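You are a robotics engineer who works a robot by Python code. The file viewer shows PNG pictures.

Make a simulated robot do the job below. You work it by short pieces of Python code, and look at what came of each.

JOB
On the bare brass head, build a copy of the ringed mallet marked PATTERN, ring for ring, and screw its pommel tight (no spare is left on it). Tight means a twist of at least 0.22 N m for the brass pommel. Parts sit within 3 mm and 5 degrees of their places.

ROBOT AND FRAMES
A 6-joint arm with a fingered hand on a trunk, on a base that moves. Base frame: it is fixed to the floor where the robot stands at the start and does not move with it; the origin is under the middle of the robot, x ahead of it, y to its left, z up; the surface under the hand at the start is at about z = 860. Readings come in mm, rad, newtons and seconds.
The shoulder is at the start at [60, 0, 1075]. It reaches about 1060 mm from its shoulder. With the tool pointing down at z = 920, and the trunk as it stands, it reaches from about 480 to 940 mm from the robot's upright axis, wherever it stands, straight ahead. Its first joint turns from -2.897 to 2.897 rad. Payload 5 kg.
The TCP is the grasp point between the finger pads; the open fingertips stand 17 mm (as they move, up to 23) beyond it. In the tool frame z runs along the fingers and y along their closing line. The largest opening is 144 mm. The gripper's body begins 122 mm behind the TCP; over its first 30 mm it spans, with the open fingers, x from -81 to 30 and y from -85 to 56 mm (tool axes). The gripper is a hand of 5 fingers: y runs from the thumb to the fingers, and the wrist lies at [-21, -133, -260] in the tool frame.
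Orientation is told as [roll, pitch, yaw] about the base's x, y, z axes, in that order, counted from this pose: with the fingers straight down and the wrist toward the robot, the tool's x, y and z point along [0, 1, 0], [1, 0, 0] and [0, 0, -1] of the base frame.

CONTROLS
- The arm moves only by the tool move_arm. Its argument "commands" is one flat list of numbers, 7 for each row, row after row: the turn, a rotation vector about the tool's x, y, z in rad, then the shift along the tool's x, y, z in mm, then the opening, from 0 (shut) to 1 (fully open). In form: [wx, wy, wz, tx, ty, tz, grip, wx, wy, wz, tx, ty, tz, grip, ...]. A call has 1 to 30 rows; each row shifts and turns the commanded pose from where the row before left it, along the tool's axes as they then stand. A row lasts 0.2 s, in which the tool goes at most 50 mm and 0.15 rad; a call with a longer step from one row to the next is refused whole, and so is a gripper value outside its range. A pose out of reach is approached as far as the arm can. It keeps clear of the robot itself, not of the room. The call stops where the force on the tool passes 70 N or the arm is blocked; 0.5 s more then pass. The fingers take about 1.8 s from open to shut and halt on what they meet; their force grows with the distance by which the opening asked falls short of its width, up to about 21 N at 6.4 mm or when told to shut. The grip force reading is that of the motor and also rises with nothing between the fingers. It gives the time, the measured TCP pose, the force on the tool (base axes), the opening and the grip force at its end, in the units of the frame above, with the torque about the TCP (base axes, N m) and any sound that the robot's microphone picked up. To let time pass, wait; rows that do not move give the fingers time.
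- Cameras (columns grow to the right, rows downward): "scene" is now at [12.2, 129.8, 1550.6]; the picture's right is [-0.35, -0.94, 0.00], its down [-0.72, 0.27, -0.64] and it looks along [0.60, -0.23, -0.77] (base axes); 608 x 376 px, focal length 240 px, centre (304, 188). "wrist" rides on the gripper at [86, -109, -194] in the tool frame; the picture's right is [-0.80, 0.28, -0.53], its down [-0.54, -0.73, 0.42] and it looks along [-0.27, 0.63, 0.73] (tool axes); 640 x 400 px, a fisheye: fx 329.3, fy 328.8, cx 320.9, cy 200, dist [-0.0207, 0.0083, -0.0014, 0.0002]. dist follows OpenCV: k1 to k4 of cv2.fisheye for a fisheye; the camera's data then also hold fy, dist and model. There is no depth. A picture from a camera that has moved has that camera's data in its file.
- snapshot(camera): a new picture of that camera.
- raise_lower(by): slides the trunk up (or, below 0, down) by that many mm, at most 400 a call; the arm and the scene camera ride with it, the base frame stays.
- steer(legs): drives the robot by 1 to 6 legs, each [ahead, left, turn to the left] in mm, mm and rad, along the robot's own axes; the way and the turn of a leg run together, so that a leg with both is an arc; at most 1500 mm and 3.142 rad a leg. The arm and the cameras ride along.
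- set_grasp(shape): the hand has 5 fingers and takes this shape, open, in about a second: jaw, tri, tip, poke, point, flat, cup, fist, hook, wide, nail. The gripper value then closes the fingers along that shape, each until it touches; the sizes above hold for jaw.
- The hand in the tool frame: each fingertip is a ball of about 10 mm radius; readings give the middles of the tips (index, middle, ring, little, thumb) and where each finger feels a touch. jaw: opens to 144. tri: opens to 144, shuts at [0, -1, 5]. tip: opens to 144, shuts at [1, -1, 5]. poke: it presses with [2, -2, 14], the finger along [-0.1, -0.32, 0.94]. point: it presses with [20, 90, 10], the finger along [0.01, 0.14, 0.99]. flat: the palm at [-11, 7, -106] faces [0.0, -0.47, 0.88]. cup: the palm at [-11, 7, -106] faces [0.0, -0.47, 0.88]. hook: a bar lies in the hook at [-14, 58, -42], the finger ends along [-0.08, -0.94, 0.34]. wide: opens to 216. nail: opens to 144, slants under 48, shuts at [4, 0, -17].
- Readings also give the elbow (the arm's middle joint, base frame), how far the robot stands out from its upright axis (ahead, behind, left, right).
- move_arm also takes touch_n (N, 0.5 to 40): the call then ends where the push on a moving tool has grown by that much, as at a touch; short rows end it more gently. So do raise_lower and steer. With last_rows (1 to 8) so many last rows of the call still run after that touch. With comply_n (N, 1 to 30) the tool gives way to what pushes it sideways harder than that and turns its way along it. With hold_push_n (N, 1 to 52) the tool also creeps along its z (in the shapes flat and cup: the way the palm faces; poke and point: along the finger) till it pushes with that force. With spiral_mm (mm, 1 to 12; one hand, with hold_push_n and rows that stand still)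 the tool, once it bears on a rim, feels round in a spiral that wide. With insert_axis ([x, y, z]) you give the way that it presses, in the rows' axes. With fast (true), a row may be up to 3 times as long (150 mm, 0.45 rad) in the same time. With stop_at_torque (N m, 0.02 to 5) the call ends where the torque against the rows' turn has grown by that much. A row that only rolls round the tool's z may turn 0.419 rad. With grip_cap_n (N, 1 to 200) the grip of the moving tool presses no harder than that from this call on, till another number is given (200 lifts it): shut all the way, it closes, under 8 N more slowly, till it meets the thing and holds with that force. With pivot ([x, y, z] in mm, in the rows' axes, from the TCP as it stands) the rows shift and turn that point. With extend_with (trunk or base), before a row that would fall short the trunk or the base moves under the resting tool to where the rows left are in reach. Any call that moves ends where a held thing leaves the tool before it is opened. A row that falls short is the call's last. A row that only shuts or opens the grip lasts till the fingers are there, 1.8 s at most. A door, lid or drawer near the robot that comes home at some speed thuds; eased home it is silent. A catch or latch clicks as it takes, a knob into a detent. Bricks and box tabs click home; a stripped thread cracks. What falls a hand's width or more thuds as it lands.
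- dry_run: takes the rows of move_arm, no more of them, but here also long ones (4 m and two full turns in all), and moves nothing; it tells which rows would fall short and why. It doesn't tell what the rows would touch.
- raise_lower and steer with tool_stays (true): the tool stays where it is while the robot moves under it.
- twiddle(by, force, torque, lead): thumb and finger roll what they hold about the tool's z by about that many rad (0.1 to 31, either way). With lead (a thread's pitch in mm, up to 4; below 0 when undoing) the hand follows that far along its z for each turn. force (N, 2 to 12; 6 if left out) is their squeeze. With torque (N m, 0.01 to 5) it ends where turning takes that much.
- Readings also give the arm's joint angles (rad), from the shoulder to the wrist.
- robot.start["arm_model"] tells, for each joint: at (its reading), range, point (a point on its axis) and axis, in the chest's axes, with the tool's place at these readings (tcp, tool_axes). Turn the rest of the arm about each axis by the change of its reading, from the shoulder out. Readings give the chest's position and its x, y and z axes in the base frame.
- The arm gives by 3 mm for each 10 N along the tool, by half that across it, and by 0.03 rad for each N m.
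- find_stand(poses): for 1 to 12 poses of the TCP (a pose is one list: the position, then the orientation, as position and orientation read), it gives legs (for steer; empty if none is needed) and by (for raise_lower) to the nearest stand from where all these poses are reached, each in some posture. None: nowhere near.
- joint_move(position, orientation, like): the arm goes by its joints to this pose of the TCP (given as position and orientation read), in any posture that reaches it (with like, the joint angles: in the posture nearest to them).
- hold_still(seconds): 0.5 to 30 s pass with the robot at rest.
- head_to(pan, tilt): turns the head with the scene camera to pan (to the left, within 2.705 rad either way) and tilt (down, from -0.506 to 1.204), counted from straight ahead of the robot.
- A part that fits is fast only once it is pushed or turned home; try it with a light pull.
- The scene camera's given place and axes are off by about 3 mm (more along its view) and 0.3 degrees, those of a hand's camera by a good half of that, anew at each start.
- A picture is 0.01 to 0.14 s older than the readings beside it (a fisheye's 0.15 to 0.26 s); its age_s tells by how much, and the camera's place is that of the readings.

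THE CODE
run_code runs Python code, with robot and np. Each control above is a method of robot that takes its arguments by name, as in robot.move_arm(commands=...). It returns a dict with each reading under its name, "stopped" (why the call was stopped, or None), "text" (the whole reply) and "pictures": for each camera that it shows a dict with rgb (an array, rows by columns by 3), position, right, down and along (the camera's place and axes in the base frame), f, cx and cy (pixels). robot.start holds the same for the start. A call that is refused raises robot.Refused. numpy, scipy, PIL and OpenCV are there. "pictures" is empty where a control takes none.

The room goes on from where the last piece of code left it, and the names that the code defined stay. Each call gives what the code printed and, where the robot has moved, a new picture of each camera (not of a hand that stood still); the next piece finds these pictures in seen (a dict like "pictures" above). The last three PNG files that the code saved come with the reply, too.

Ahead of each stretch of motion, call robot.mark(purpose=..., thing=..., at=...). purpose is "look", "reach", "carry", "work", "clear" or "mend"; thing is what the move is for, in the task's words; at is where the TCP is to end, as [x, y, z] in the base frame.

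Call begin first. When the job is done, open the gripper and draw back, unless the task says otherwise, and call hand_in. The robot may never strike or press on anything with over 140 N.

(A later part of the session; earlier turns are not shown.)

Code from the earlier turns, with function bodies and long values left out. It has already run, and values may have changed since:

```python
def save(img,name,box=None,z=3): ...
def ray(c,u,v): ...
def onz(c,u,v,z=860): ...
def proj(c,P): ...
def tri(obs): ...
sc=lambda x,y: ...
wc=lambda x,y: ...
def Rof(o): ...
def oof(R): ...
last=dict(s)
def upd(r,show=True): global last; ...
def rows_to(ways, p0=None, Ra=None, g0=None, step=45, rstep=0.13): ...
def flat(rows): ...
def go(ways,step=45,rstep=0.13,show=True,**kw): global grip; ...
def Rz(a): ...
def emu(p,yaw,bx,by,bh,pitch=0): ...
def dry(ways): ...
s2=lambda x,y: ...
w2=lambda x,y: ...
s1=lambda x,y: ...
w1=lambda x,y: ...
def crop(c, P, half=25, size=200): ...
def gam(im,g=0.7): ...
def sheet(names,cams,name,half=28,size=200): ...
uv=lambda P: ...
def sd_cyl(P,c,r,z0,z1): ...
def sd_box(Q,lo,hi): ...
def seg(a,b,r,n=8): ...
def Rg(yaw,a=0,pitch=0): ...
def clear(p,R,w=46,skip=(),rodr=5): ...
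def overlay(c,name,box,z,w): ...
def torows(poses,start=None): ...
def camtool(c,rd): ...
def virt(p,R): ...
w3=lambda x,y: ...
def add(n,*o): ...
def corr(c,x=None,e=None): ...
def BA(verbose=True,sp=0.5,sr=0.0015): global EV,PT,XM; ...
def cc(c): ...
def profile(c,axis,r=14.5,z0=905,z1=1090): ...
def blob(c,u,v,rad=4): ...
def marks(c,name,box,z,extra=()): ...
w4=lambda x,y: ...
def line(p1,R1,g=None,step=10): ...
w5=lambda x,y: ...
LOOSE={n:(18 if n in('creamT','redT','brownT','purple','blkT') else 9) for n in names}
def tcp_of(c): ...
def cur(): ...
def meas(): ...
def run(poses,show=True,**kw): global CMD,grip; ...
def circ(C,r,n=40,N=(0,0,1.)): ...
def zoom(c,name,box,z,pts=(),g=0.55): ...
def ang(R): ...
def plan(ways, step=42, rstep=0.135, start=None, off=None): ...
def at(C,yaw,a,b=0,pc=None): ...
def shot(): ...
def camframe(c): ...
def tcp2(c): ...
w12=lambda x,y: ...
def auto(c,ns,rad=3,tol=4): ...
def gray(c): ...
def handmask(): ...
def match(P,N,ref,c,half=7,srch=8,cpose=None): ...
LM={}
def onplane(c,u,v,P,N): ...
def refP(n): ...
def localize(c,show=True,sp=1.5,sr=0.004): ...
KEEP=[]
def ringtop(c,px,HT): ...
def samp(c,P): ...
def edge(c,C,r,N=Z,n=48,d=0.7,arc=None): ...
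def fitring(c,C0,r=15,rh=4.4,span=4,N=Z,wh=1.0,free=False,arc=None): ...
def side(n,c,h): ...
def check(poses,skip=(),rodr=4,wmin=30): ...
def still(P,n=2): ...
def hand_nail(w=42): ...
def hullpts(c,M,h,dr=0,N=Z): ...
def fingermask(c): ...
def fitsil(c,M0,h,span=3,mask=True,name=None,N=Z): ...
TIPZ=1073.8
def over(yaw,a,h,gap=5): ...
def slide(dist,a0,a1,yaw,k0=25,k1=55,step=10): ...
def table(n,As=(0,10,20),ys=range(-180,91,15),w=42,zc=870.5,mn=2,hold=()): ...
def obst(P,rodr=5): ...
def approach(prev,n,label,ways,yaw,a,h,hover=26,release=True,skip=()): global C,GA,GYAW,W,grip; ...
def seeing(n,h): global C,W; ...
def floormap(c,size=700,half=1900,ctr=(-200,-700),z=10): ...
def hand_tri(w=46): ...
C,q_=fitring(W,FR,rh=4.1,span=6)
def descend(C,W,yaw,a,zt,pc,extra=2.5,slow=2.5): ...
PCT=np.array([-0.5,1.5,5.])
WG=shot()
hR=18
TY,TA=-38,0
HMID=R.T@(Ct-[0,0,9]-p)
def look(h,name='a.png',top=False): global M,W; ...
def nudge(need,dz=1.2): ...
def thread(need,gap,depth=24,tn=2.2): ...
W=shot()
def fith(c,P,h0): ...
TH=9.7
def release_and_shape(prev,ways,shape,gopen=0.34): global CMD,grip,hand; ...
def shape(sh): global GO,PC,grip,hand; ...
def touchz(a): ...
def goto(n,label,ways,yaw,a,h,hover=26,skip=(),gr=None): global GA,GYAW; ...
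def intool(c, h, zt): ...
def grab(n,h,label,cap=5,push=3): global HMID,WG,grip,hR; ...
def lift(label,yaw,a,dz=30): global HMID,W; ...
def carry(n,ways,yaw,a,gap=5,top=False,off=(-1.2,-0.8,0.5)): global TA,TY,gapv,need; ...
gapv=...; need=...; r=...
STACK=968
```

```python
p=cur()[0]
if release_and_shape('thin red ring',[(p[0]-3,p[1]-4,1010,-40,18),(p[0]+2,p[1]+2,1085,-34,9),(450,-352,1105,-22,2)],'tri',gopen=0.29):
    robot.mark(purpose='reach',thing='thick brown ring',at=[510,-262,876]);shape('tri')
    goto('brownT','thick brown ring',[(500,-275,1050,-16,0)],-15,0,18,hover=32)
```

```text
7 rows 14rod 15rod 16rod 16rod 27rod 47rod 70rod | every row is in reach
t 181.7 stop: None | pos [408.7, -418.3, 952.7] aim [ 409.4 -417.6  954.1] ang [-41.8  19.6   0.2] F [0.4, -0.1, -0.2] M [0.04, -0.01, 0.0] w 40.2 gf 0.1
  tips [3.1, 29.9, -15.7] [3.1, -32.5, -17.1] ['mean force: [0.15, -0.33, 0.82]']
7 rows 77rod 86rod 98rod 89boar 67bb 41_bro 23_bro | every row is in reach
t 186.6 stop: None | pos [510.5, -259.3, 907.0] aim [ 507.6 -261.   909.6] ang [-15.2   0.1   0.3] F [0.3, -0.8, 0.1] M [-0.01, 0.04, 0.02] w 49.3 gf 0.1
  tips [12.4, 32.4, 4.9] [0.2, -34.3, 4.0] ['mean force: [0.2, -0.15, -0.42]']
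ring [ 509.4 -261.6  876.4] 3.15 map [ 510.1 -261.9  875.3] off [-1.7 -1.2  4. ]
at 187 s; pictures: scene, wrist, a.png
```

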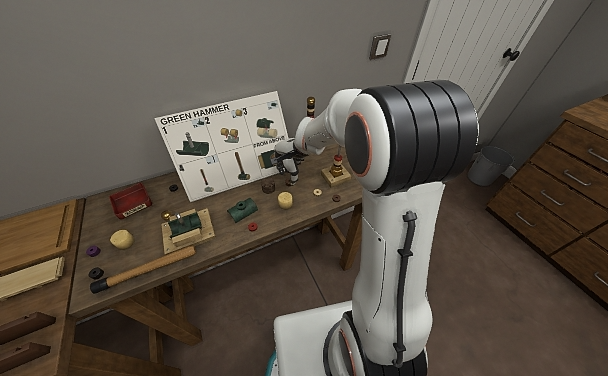

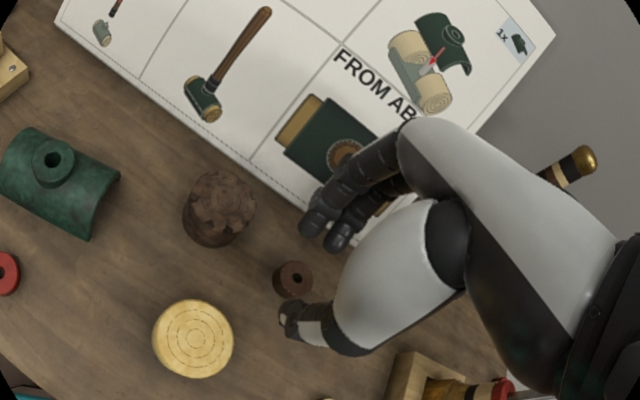

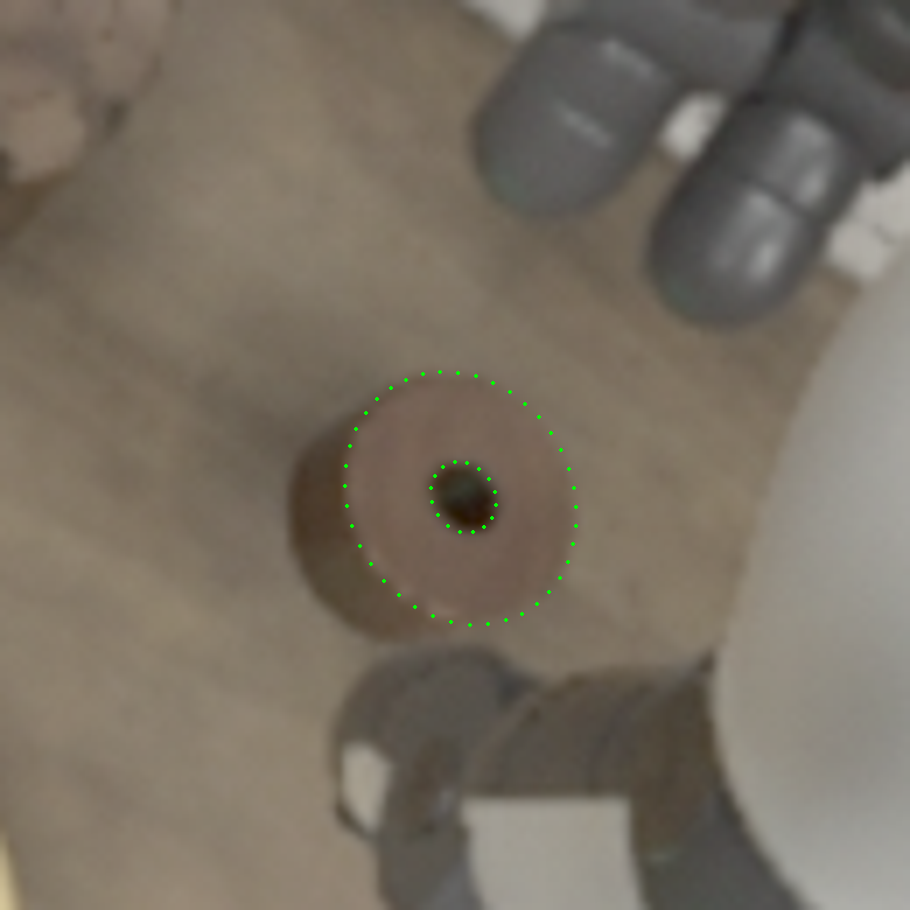

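```python
def grab3(h=18):
    global WG,HMID,hR
    hR=h;zt=touchz(0);r=run(descend(C,W,GYAW,0,zt,PCT,extra=4,slow=3),touch_n=2.5)
    if not r['stopped']: print('no touch');return False
    p,R=cur();r=run([(p,R,0.0)]*2,grip_cap_n=10)
    WG=shot();EV[id(WG)]=np.zeros(6);KEEP.append(WG);HMID,Ct,p,R=intool(WG,h,zt);print('HMID',HMID,r['fingertips'][1],r.get('touch'))
    zoom(WG,'b.png',(265,215,365,315),8,np.vstack([circ(Ct,15),circ(Ct,4.2,16),circ(Ct-[0,0,h],15)]))
    return r['gripper_force']>4 and r['gripper_width']>18
if grab3():
    robot.mark(purpose='carry',thing='thick brown ring',at=[408,-418,986])
    p=cur()[0];carry('brownT',[(p[0]-1,p[1],910,-15,0),(490,-290,1050,-22,0),(440,-372,1120,-33,0)],-38,0,top=True)
```

```text
t 189.4 stop: stopped in row 9: the force on the tool changed by as much as was asked; the commanded pose now lies on the row's line, as far along as the tool got | pos [506.8, -261.6, 876.9] aim [ 506.3 -262.   876.9] ang [-15.2   0.1   0.2] F [-0.4, 0.1, 0.3] M [0.02, -0.03, 0.01] w 49.6 gf 0.0
  tips [11.8, 33.8, 6.0] [0.4, -35.0, 4.8] ['touch: [[18.7, 34.3, 17.7], -, -, -, -]', "stopped in row 9: the force on the tool changed by as much as was asked; the commanded pose now lies on the row's line, as far along as the tool got"]
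t 190.7 stop: None | pos [506.8, -261.8, 877.2] aim [ 506.3 -262.   876.9] ang [-15.2   0.1   0.3] F [-0.2, -0.1, 2.0] M [0.03, 0.0, -0.02] w 22.3 gf 1.1
  tips [12.5, 19.2, 5.2] [-0.1, -24.4, 3.9] ['mean force: [0.01, 0.1, 0.6]', 'touch: [[7.2, 15.5, 12.0], [-9.0, 12.0, 6.0], -, -, [0.5, -19.6, 9.8]]']
HMID [-0.3  0.4  8.7] [-13.1, 20.8, 5.1] [[7.2, 15.5, 12.0], [-9.0, 12.0, 6.0], None, None, [0.5, -19.6, 9.8]]
at 191 s; pictures: scene, wrist, b.png
```

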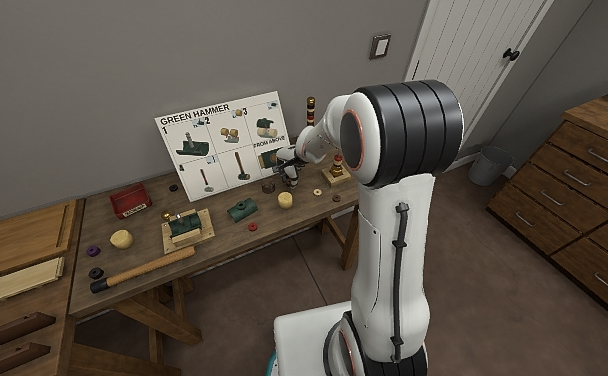

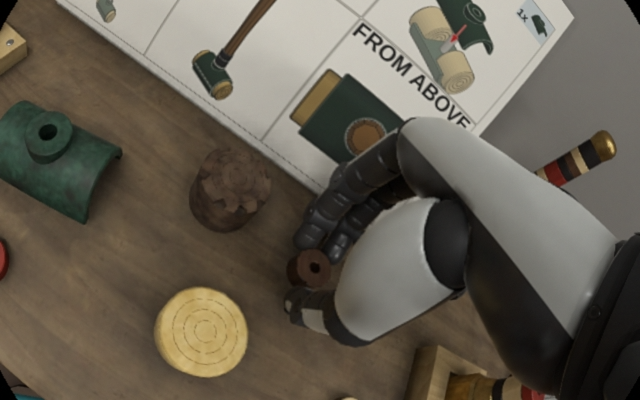

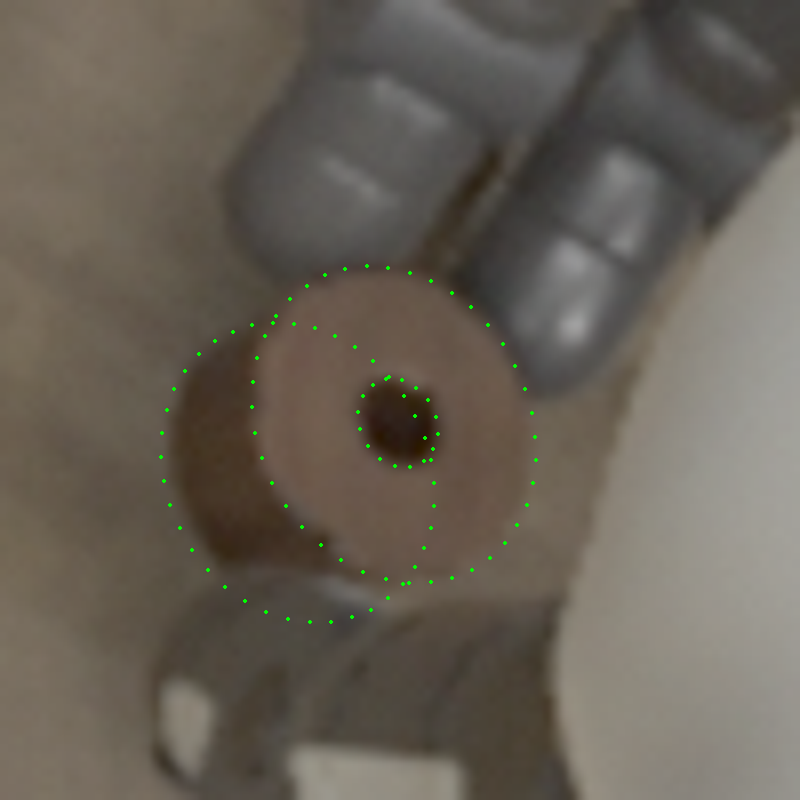

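```python
def squeeze(mn=5):
    for _ in range(3):
        if last['gripper_force']>=mn: return True
        p,R=cur();run([(p,R,0.0)]*2)
    return last['gripper_force']>=mn
if squeeze():
    robot.mark(purpose='carry',thing='thick brown ring',at=[408,-418,986])
    p=cur()[0];carry('brownT',[(p[0]-1,p[1],910,-15,0),(490,-290,1050,-22,0),(440,-372,1120,-33,0)],-38,0,top=True)
```

```text
t 191.6 stop: None | pos [506.8, -261.7, 877.0] aim [ 506.3 -262.   876.9] ang [-15.2   0.1   0.3] F [0.0, -0.2, 1.0] M [-0.02, -0.03, -0.02] w 20.0 gf 10.4
  tips [13.9, 16.7, 4.0] [-0.1, -22.1, 3.8] ['mean force: [0.38, -0.16, 1.07]', 'touch: [[8.0, 10.6, 4.8], [-8.8, 13.3, 5.5], -, -, [-0.9, -13.7, 4.5]]']
11 rows 34y2 43bb 70bb 90rod 85rod 82rod 71rod 46rod 28rod 18rod 14rod | every row is in reach
t 194.4 stop: None | pos [408.2, -418.1, 1095.6] aim [ 406.7 -418.  1097. ] ang [-38.2   0.1   0.2] F [0.5, -0.2, 0.6] M [0.02, -0.03, -0.01] w 20.1 gf 10.2
  tips [13.9, 16.7, 4.0] [-0.1, -22.1, 3.8] ['mean force: [-0.08, -0.03, -0.57]', 'touch: [[7.9, 11.4, 4.7], [-9.6, 13.6, 5.2], -, -, [-1.1, -13.7, 4.2]]']
sil [ 408.1 -416.9 1086.4] -0.36 1.31 | top [ 407.4 -416.9 1086.4] 3.1 | tcp [ 408.5 -416.5 1095.1] ang [-38.07, 0.2, 0.35]
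need [0.68, -0.79] gap 3.6 in hand [-1.  -0.5  8.7]
sil [ 408.9 -418.7 1086.2] -0.41 1.32 | top [ 408.3 -418.6 1086.2] 3.1 | tcp [ 409.2 -418.2 1094.9] ang [-38.0, 0.07, 0.41]
need [-0.23, 0.93] gap 3.4 in hand [-0.9 -0.4  8.7]
at 195 s; pictures: scene, wrist, a.png
```

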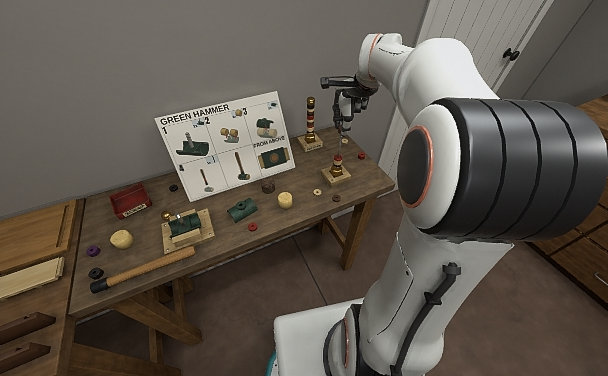

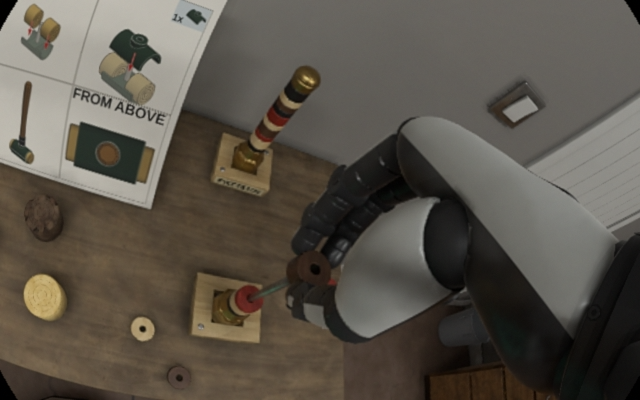

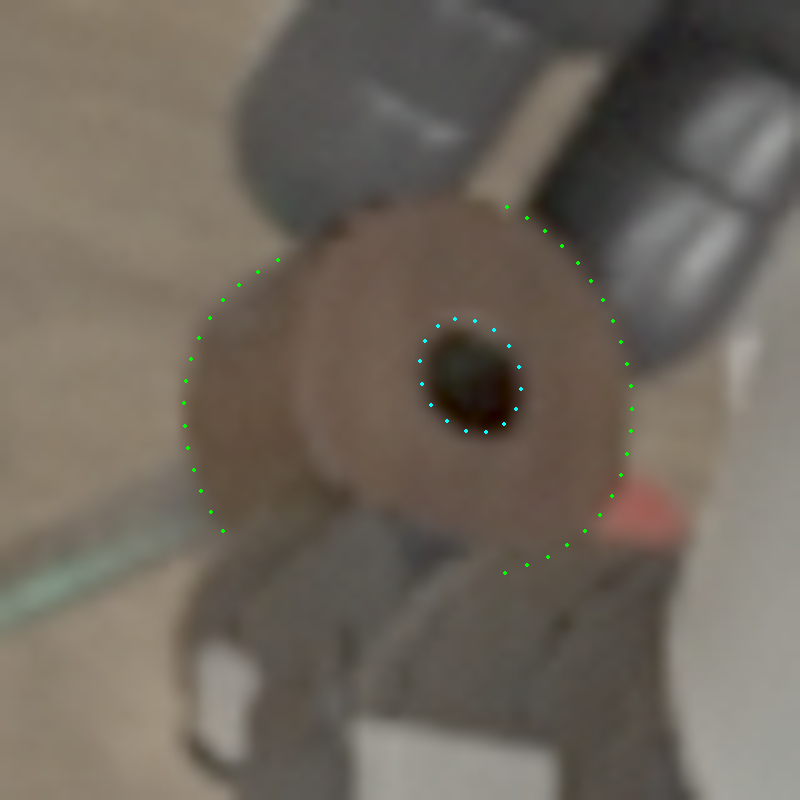

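```python
def finish3():
    global need,gapv
    p,R=cur();dist=min(gapv+TIPZ-STACK+1.5,gapv+113);print('dist',dist)
    r=run(line(p+[0,0,-dist],R,0.0,step=10),touch_n=3.5);need,gapv=look(hR,top=True);print('bottom',gapv+TIPZ)
r=thread([0.1,0.6],gapv);need,gapv=look(hR,top=True)
if not r['stopped'] and r['gripper_force']>2 and gapv<-17: finish3()
```

```text
t 199.4 stop: None | pos [407.1, -418.6, 1069.8] aim [ 407.4 -418.1 1068.5] ang [-38.2   0.1   0.2] F [0.9, -0.4, 0.0] M [0.04, -0.03, 0.01] w 20.9 gf 10.1
  tips [13.9, 16.7, 4.0] [0.4, -23.5, 3.7] ['touch: [[8.7, 10.7, 5.3], [-9.2, 12.9, 5.2], -, -, [-0.4, -14.3, 3.8]]']
sil [ 409.2 -417.8 1060.6] -0.35 1.26 | top [ 408.7 -417.5 1060.6] 2.4 | tcp [ 409.5 -417.6 1069.3] ang [-37.96, 0.04, 0.43]
need [-0.56, -0.22] gap -22.2 in hand [-0.5 -0.6  8.7]
dist 85.0779621026179
t 203.6 stop: stopped in row 9: the force on the tool changed by as much as was asked; the commanded pose now lies on the row's line, as far along as the tool got | pos [408.1, -416.5, 985.8] aim [ 407.4 -418.1  983.4] ang [-38.2   0.    0.1] F [0.4, 0.4, 1.9] M [-0.04, -0.01, 0.01] w 16.2 gf 9.8
  tips [11.8, 13.8, 3.9] [-0.2, -19.3, 4.5] ['touch: [[8.6, 10.1, 4.3], [-7.1, 13.3, 13.9], -, -, [-1.1, -13.3, 3.7]]', "stopped in row 9: the force on the tool changed by as much as was asked; the commanded pose now lies on the row's line, as far along as the tool got"]
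sil [ 409.5 -418.6  976.3] -0.18 1.09 | top [ 409.6 -418.   976.3] 1.8 | tcp [ 409.3 -416.6  985. ] ang [-38.02, 0.09, 0.21]
need [-1.5, 0.29] gap -106.5 in hand [-0.9  1.1  8.7]
bottom 967.2510130266243
at 204 s; pictures: scene, wrist, a.png
```

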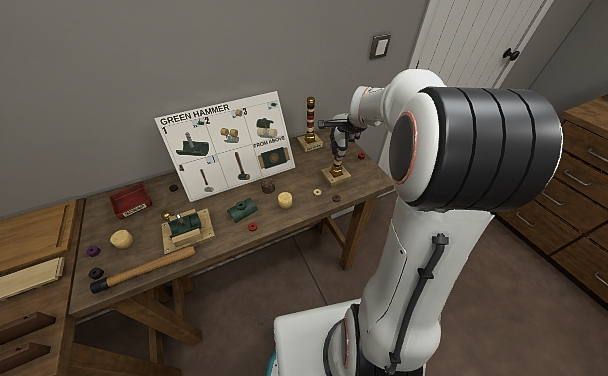

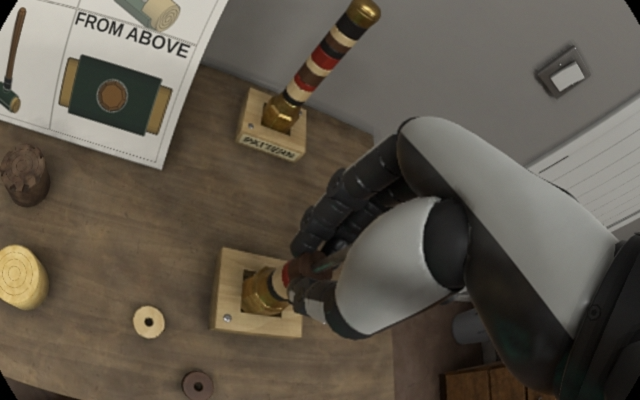

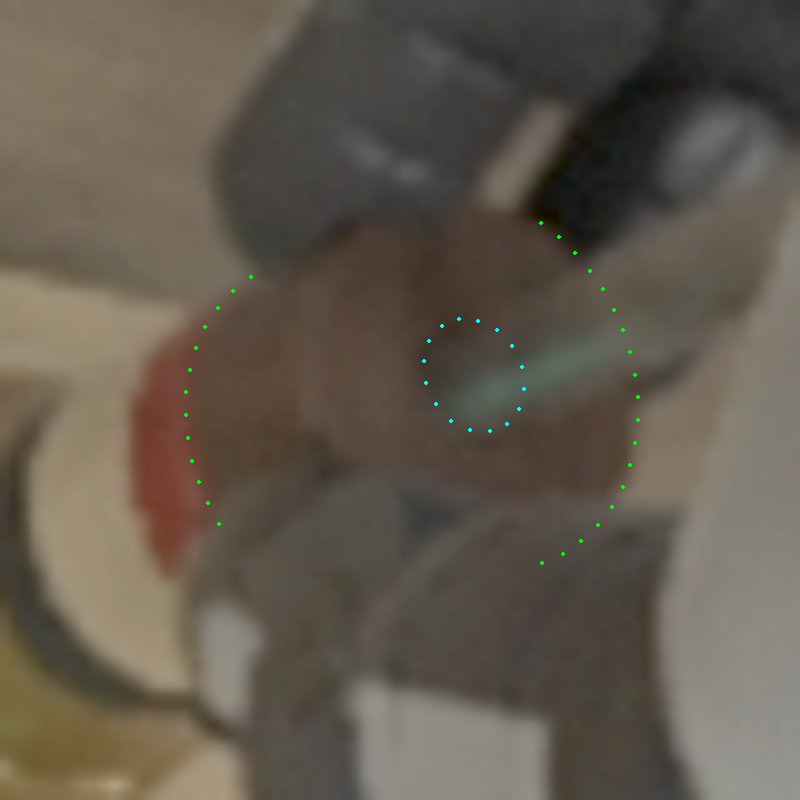

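```python
STACK=985.5;p=cur()[0]
if release_and_shape('thick brown ring',[(p[0],p[1],1085,-39,0),(435,-462,1115,-44,3)],'nail'):
    robot.mark(purpose='reach',thing='thin cream ring',at=[528,-617,854]);shape('nail')
    goto('creamt2','thin cream ring',[(510,-590,1030,-50,7)],-50,7,TH)
```

```text
6 rows 9rod 18rod 20rod 19rod 17rod 23rod | every row is in reach
t 205.3 stop: None | pos [409.2, -417.2, 986.0] aim [ 407.4 -418.1  985.8] ang [-38.2  -0.    0.2] F [-0.2, 0.6, -0.1] M [-0.01, 0.02, 0.01] w 49.1 gf 0.1
  tips [12.3, 34.9, 5.5] [-0.2, -36.2, 3.8] ['mean force: [-0.01, -0.05, 0.62]']
9 rows 43rod 47rod 65rod 94rod 86wall 76wall 69wall 43_cre 25_cre | every row is in reach
t 210.6 stop: None | pos [527.5, -621.3, 881.1] aim [ 527.1 -619.4  881.4] ang [-50.1   7.    0.1] F [0.0, 0.1, -0.4] M [-0.01, 0.01, 0.01] w 40.4 gf 0.0
  tips [3.4, 30.1, -16.1] [2.3, -33.3, -18.5] ['mean force: [0.0, 0.09, -0.55]']
ring [ 528.9 -618.9  868.1] 4.13 map [ 528.7 -617.3  867.9] off [0.3 1.  1. ]
at 211 s; pictures: scene, wrist, a.png
```

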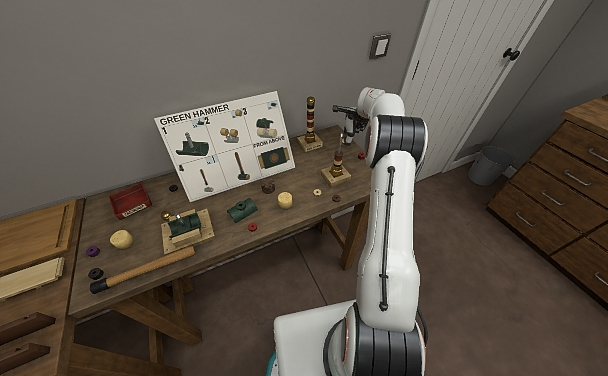

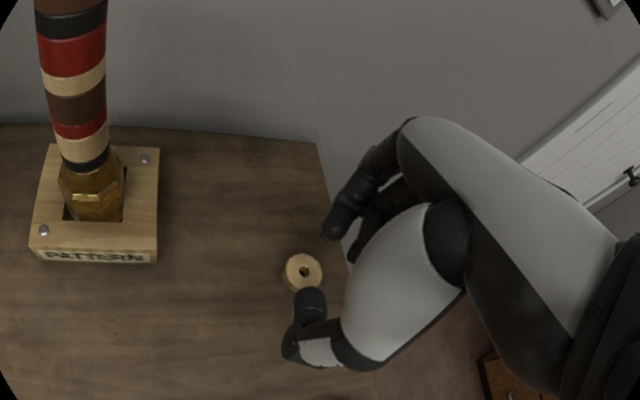

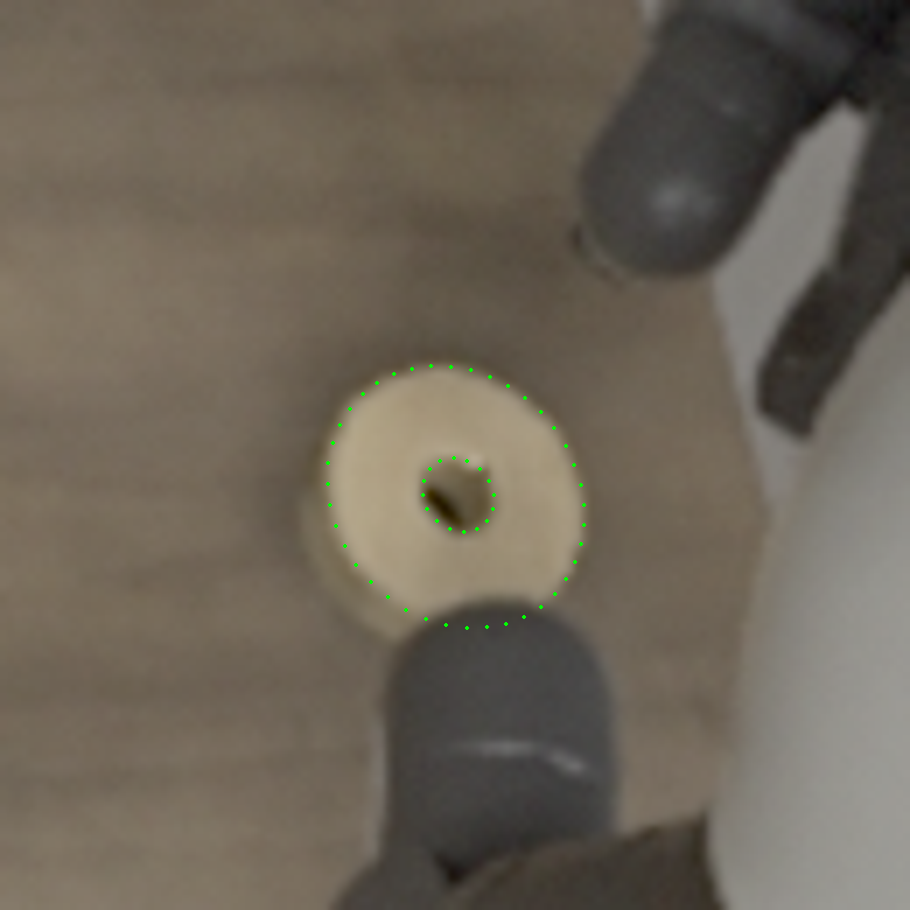

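```python
if grab('creamt2',TH,'thin cream ring'): lift('thin cream ring',GYAW,GA)
```

```text
t 213.0 stop: stopped in row 9: the force on the tool changed by as much as was asked; the commanded pose now lies on the row's line, as far along as the tool got | pos [531.2, -620.3, 853.3] aim [ 528.8 -619.9  851.6] ang [-50.1   7.    0.1] F [0.3, 0.5, -0.3] M [0.0, -0.02, 0.01] w 41.0 gf 0.1
  tips [2.0, 30.9, -16.2] [2.8, -32.4, -18.3] ['touch: [[7.0, 26.8, -4.7], -, -, -, -]', "stopped in row 9: the force on the tool changed by as much as was asked; the commanded pose now lies on the row's line, as far along as the tool got"]
touch z 853.3 853.2 ring in tool [ 0.8 -1.5 -9.3] ex -1.9 ey -0.2
t 215.7 stop: None | pos [528.9, -621.3, 853.2] aim [ 527.4 -620.9  853.3] ang [-50.1   7.    0.1] F [-1.0, -0.1, 4.0] M [-0.02, 0.01, -0.02] w 22.9 gf 5.3
  tips [4.6, 19.9, -15.9] [2.8, -24.5, -17.6] ['touch: [[3.1, 13.5, -13.9], -, -, -, [3.7, -16.8, -15.1]]']
HMID [ 2.5 -1.9 -9.1]
t 216.9 stop: None | pos [526.3, -620.8, 881.6] aim [ 528.9 -621.3  883.2] ang [-50.1   7.    0.1] F [-0.7, 0.0, 0.7] M [-0.02, -0.01, -0.02] w 22.3 gf 5.3
  tips [4.6, 19.9, -15.9] [2.8, -24.5, -17.6] ['touch: [[1.8, 12.8, -16.2], -, -, -, [4.9, -16.8, -13.6]]']
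now sil [ 3.  -2.1 -9. ] 0.24 1.51 top [ 3.  -2.4 -9. ]
at 217 s; pictures: scene, wrist, a.png
```

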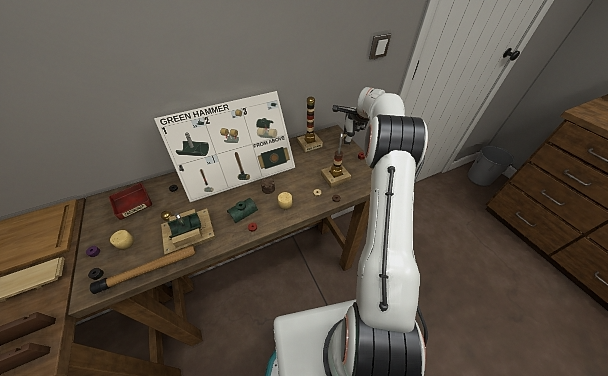

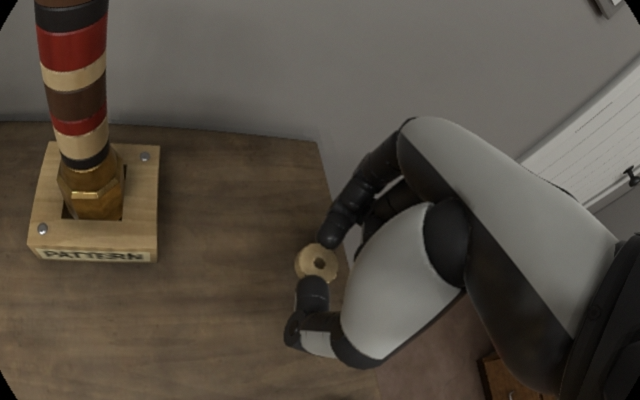

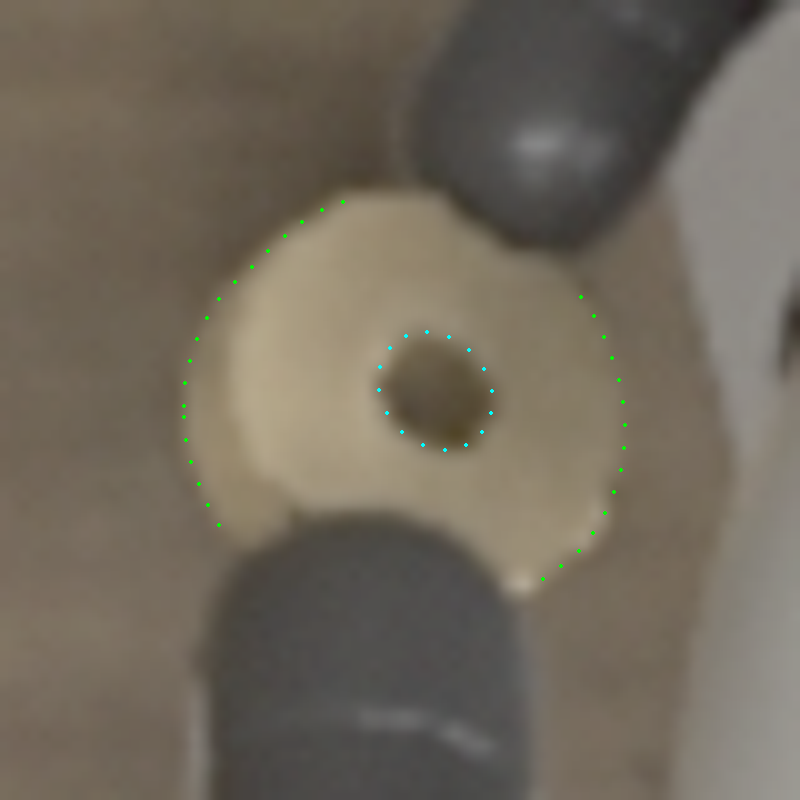

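```python
carry('creamt2',[(515,-598,985,-49,7),(445,-480,1095,-44,7)],-42,7)
```

```text
11 rows 71wall 77wall 86wall 99wall 86rod 69rod 50rod 36rod 24rod 18rod 14rod | every row is in reach
t 219.6 stop: None | pos [403.1, -419.3, 1075.5] aim [ 407.3 -420.8 1074.8] ang [-42.    7.    0.2] F [-1.0, 0.0, 0.2] M [0.02, 0.02, 0.0] w 22.2 gf 5.0
  tips [4.6, 19.9, -15.9] [2.8, -24.5, -17.6] ['mean force: [0.39, -0.09, 0.16]', 'touch: [[2.4, 11.2, -15.5], -, -, -, [5.2, -15.7, -15.0]]']
sil [ 404.4 -416.4 1083.9] 0.2 1.51 | top [ 404.6 -416.5 1083.9] 3.2 | tcp [ 405.  -419.  1074.6] ang [-41.88, 6.98, 0.3]
need [3.7, -1.26] gap 5.3 in hand [ 2.7 -2.2 -9.1]
sil [ 408.9 -417.1 1081.8] 0.15 1.41 | top [ 409.1 -417.2 1081.8] 3.2 | tcp [ 409.4 -419.8 1072.5] ang [-41.88, 7.04, 0.55]
need [-0.79, -0.57] gap 3.2 in hand [ 2.7 -2.2 -9.1]
at 220 s; pictures: scene, wrist, a.png
```

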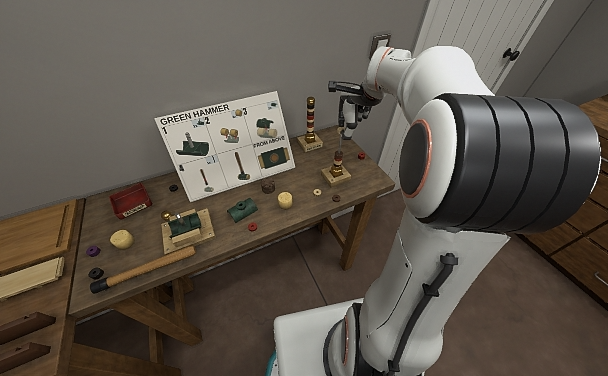

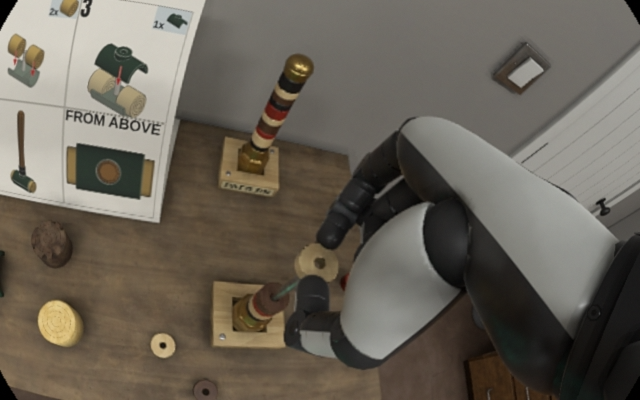

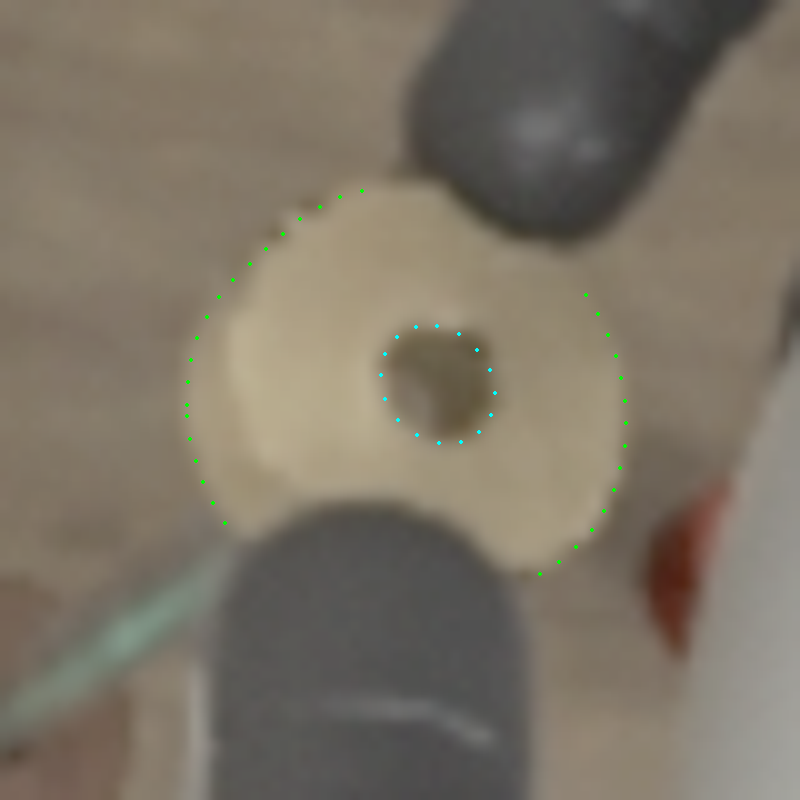

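```python
def finishN(a1,k0=15,k1=45):
    global need,gapv
    dist=gapv+TIPZ-STACK+1.5;print('dist',dist)
    r=run(slide(dist,TA,a1,TY,k0,k1),touch_n=3.5);need,gapv=look(hR);print('bottom',gapv+TIPZ)
r=thread([-0.55,-0.25],gapv);need,gapv=look(hR)
if not r['stopped'] and r['gripper_force']>2 and gapv<-17: finishN(14)
```

```text
t 224.0 stop: stopped in row 16: the force on the tool changed by as much as was asked; the commanded pose now lies on the row's line, as far along as the tool got | pos [409.2, -421.0, 1056.4] aim [ 410.1 -422.2 1046.4] ang [-42.    7.    0.3] F [-1.2, -0.6, -0.2] M [0.02, -0.01, -0.02] w 22.1 gf 4.7
  tips [4.6, 19.9, -15.9] [2.8, -24.5, -17.6] ['touch: [[1.2, 11.8, -15.7], -, -, -, [3.4, -16.1, -15.6]]', "stopped in row 16: the force on the tool changed by as much as was asked; the commanded pose now lies on the row's line, as far along as the tool got"]
sil [ 409.3 -418.4 1065. ] 0.24 1.38 | top [ 409.8 -418.4 1065. ] 2.7 | tcp [ 410.  -420.8 1055.6] ang [-41.85, 7.06, 0.51]
need [-1.16, 0.73] gap -13.7 in hand [ 2.4 -2.2 -9.1]
at 224 s; pictures: scene, wrist, a.png
```

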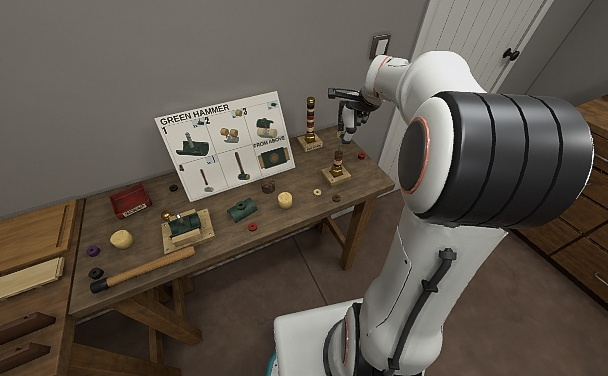

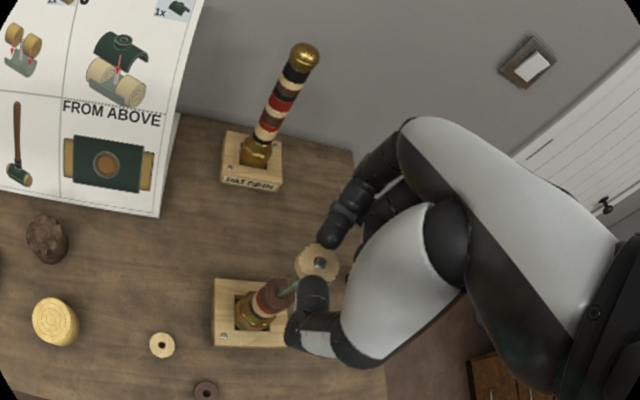

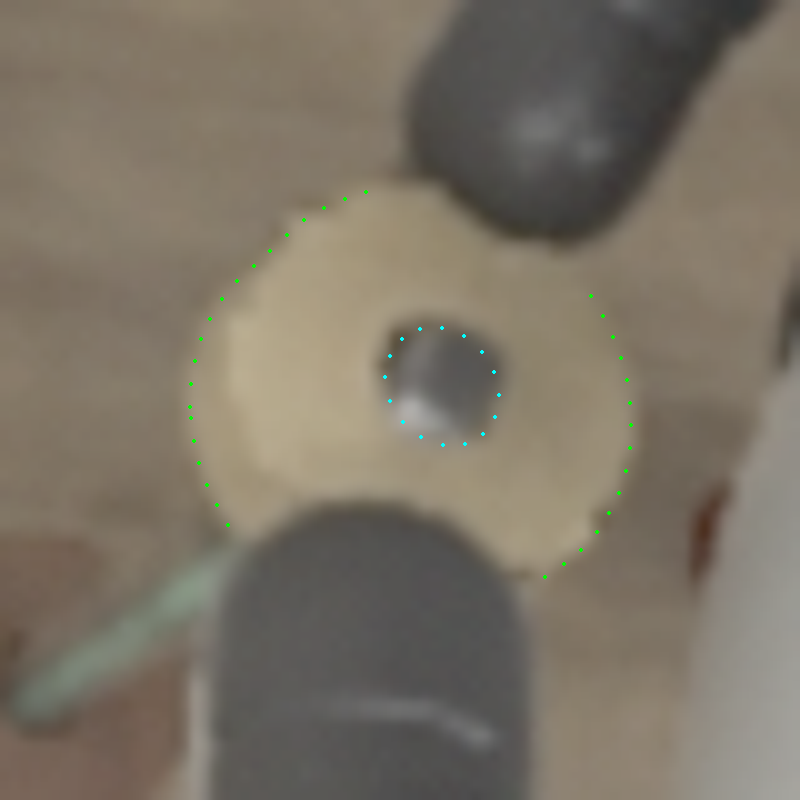

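```python
def overstep(d):
    p,R=cur();q=p+[d[0],d[1],0]
    return run([(q+[0,0,-k],R,0) for k in (-0.3,0.3,1,1.8,2.8,4.5,8)],touch_n=3)
r=overstep([-0.9,0.75]);need,gapv=look(hR)
if not r['stopped'] and r['gripper_force']>2 and gapv<-17: finishN(14)
```

```text
t 225.8 stop: None | pos [408.1, -420.6, 1048.4] aim [ 409.2 -421.4 1048.4] ang [-41.9   7.    0.3] F [-0.5, -0.6, 0.0] M [0.06, 0.01, -0.02] w 21.8 gf 4.3
  tips [4.6, 19.9, -15.9] [2.0, -24.8, -18.0] ['touch: [[2.1, 12.7, -15.8], -, -, -, [3.1, -15.9, -15.3]]']
sil [ 408.7 -418.  1058.1] 0.36 1.29 | top [ 409.1 -417.5 1058.1] 2.8 | tcp [ 409.6 -419.8 1048.7] ang [-41.87, 7.06, 0.42]
need [-0.62, 0.28] gap -20.6 in hand [ 1.9 -1.9 -9.2]
dist 69.24827896186639
t 229.3 stop: stopped in row 7: the force on the tool changed by as much as was asked; the commanded pose now lies on the row's line, as far along as the tool got | pos [407.9, -420.9, 983.6] aim [ 410.6 -419.9  979.1] ang [-42.3  13.8   0.2] F [-0.3, -0.2, 2.8] M [0.04, 0.01, -0.01] w 21.2 gf 5.2
  tips [3.7, 19.9, -15.5] [2.3, -24.2, -17.7] ['touch: [[2.8, 11.6, -14.7], -, -, -, [3.0, -15.8, -12.7]]', "stopped in row 7: the force on the tool changed by as much as was asked; the commanded pose now lies on the row's line, as far along as the tool got"]
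sil [ 408.4 -416.7  992.9] 0.19 1.44 | top [ 408.7 -416.1  992.9] 2.3 | tcp [ 409.  -419.5  983.5] ang [-42.15, 13.86, 0.23]
need [-0.28, -1.03] gap -85.7 in hand [ 3.9 -2.4 -8.8]
bottom 988.090350929111
at 229 s; pictures: scene, wrist, a.png
```

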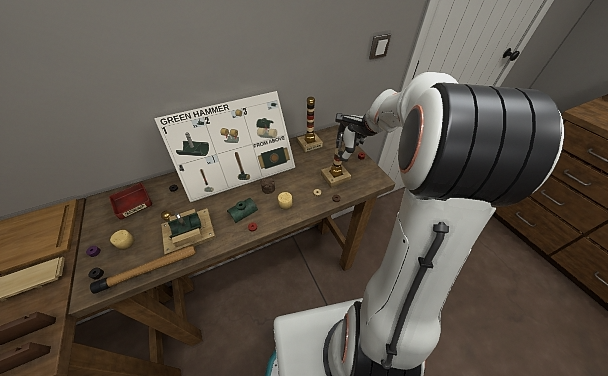

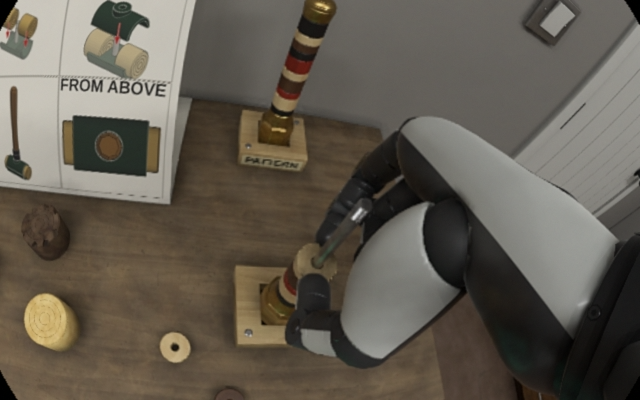

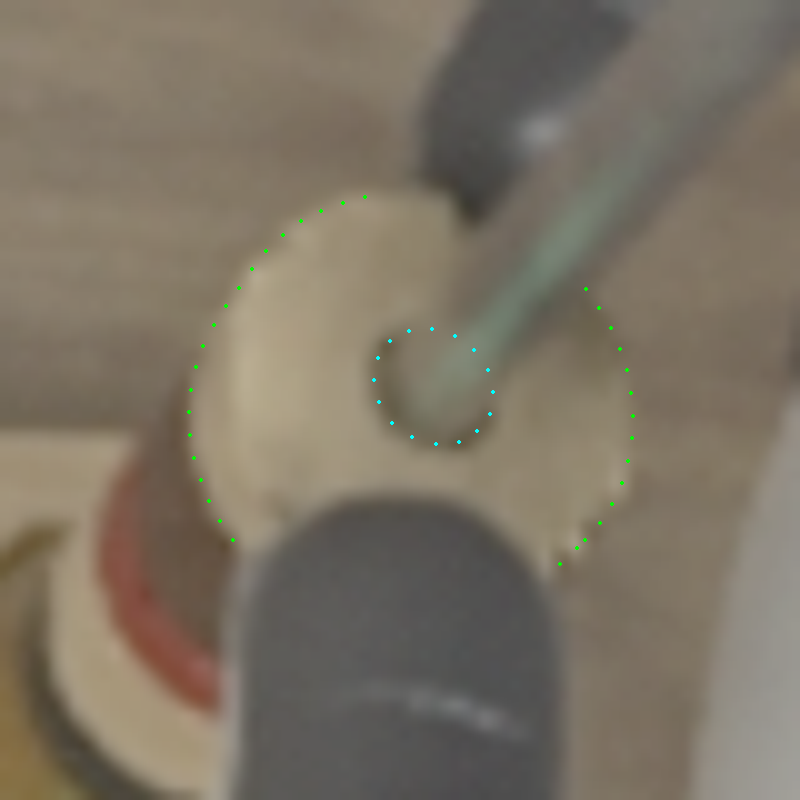

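```python
STACK=996;p=cur()[0]
if release_and_shape('thin cream ring',[(p[0]-3,p[1]-4,1060,-38,10),(405,-470,1105,-28,3)],'tri',gopen=0.29):
    robot.mark(purpose='reach',thing='thick red ring',at=[411,-588,876]);shape('tri')
    goto('redT','thick red ring',[(408,-570,1040,-14,0)],-12,0,18,hover=32)
```

```text
5 rows 12rod 12rod 15rod 22rod 44rod | every row is in reach
t 231.0 stop: None | pos [408.0, -420.8, 983.2] aim [ 410.6 -419.9  983.6] ang [-42.3  13.8   0.1] F [1.1, 1.0, -0.4] M [-0.02, 0.03, -0.03] w 41.1 gf 0.1
  tips [3.5, 31.2, -16.5] [2.2, -31.9, -18.1] ['mean force: [0.18, -0.25, 0.41]']
7 rows 59rod 82rod 110rod 117_red 79_red 41_red 23_red | every row is in reach
t 236.3 stop: None | pos [409.6, -583.8, 907.5] aim [ 408.7 -587.5  909.6] ang [-12.1   0.1  -0. ] F [-0.3, 0.2, -0.3] M [-0.02, 0.03, -0.03] w 49.7 gf 0.1
  tips [11.6, 32.5, 4.9] [0.6, -36.0, 3.6] ['mean force: [0.13, -0.23, -0.51]']
ring [ 411.5 -591.5  876.4] 3.44 map [ 411.3 -588.3  876.1] off [ 1.  -3.6  1. ]
at 236 s; pictures: scene, wrist, a.png
```

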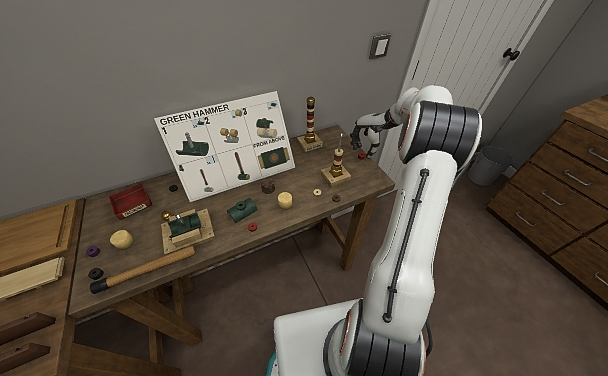

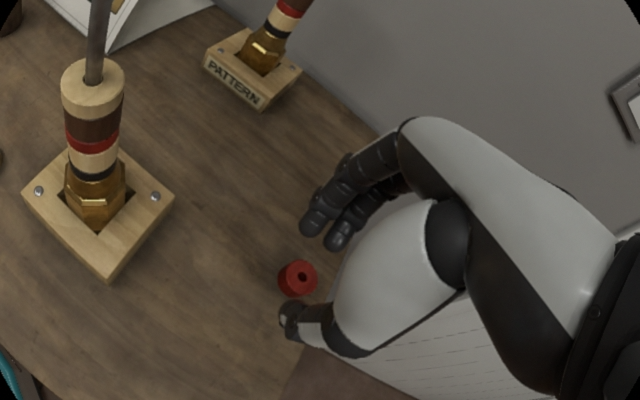

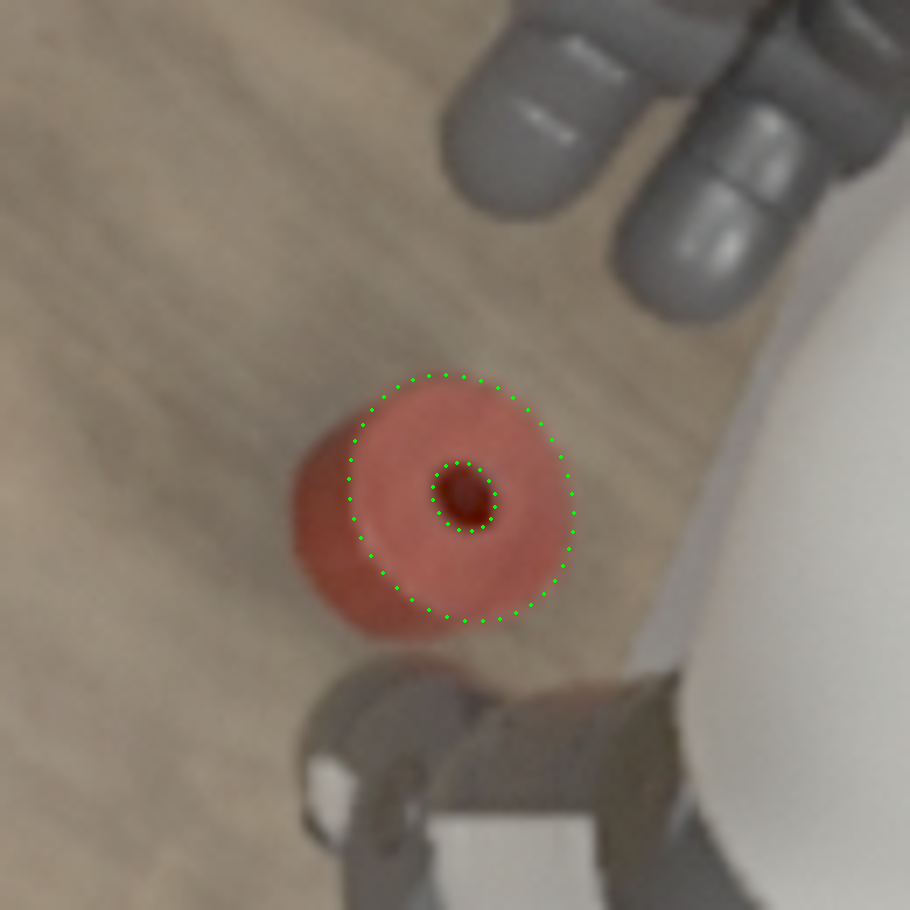

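```python
def grab3(h=18):
    global WG,HMID,hR
    hR=h;zt=touchz(0);r=run(descend(C,W,GYAW,0,zt,PCT+[1,0,0],extra=4,slow=3),touch_n=2.5)
    if not r['stopped']: print('no touch');return False
    p,R=cur();r=run([(p,R,0.0)]*3,grip_cap_n=9);ok=squeeze(4.5)
    WG=shot();EV[id(WG)]=np.zeros(6);KEEP.append(WG);HMID,Ct,p,R=intool(WG,h,zt);print('HMID',HMID,last['fingertips'][1],last.get('touch'))
    zoom(WG,'b.png',(265,215,365,315),8,np.vstack([circ(Ct,15),circ(Ct,4.2,16),circ(Ct-[0,0,h],15)]))
    return ok and last['gripper_width']>16 and abs(HMID[0])<3.5 and all(last['touch'][i] is not None for i in(0,1,4))
if grab3():
    robot.mark(purpose='carry',thing='thick red ring',at=[408,-418,1014])
    p=cur()[0];carry('redT',[(p[0],p[1]+1,910,-12,0),(409,-560,1050,-20,0),(408,-470,1120,-33,0)],-38,0,top=True,off=(-0.5,-0.8,0.5))
```

```text
t 239.2 stop: stopped in row 10: the force on the tool changed by as much as was asked; the commanded pose now lies on the row's line, as far along as the tool got | pos [409.0, -594.4, 877.9] aim [ 410.9 -595.3  873.9] ang [-12.1   0.2  -0. ] F [0.6, 0.1, 1.4] M [0.02, 0.03, 0.01] w 50.1 gf 0.0
  tips [12.7, 33.9, 6.6] [0.6, -36.0, 3.6] ['touch: [[18.1, 35.7, 16.9], -, -, -, [5.2, -40.7, 17.1]]', "stopped in row 10: the force on the tool changed by as much as was asked; the commanded pose now lies on the row's line, as far along as the tool got"]
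t 240.2 stop: None | pos [408.9, -594.4, 878.2] aim [ 410.9 -595.3  877.9] ang [-12.1   0.1   0.1] F [-0.6, -0.6, 0.1] M [0.04, 0.03, 0.01] w 25.7 gf 0.1
  tips [12.5, 20.6, 5.4] [0.3, -26.5, 3.8] ['mean force: [-0.22, 0.08, 1.05]', 'touch: [[9.1, 18.3, 12.9], -, -, -, [4.5, -29.8, 15.9]]']
t 241.2 stop: None | pos [408.6, -594.4, 878.3] aim [ 410.9 -595.3  877.9] ang [-12.1   0.1   0.1] F [-0.6, 0.4, 1.7] M [0.0, -0.03, -0.03] w 16.9 gf 9.1
  tips [12.0, 18.2, 6.0] [-0.5, -25.1, 4.4] ['mean force: [0.19, 0.08, 1.63]', 'touch: [[9.5, 11.4, 8.3], [-7.9, 6.2, 5.8], -, -, [0.5, -16.6, 4.8]]']
HMID [ 4.6 -4.9  8.7] [-13.9, 12.4, 6.1] [[9.5, 11.4, 8.3], [-7.9, 6.2, 5.8], None, None, [0.5, -16.6, 4.8]]
at 241 s; pictures: scene, wrist, b.png
```

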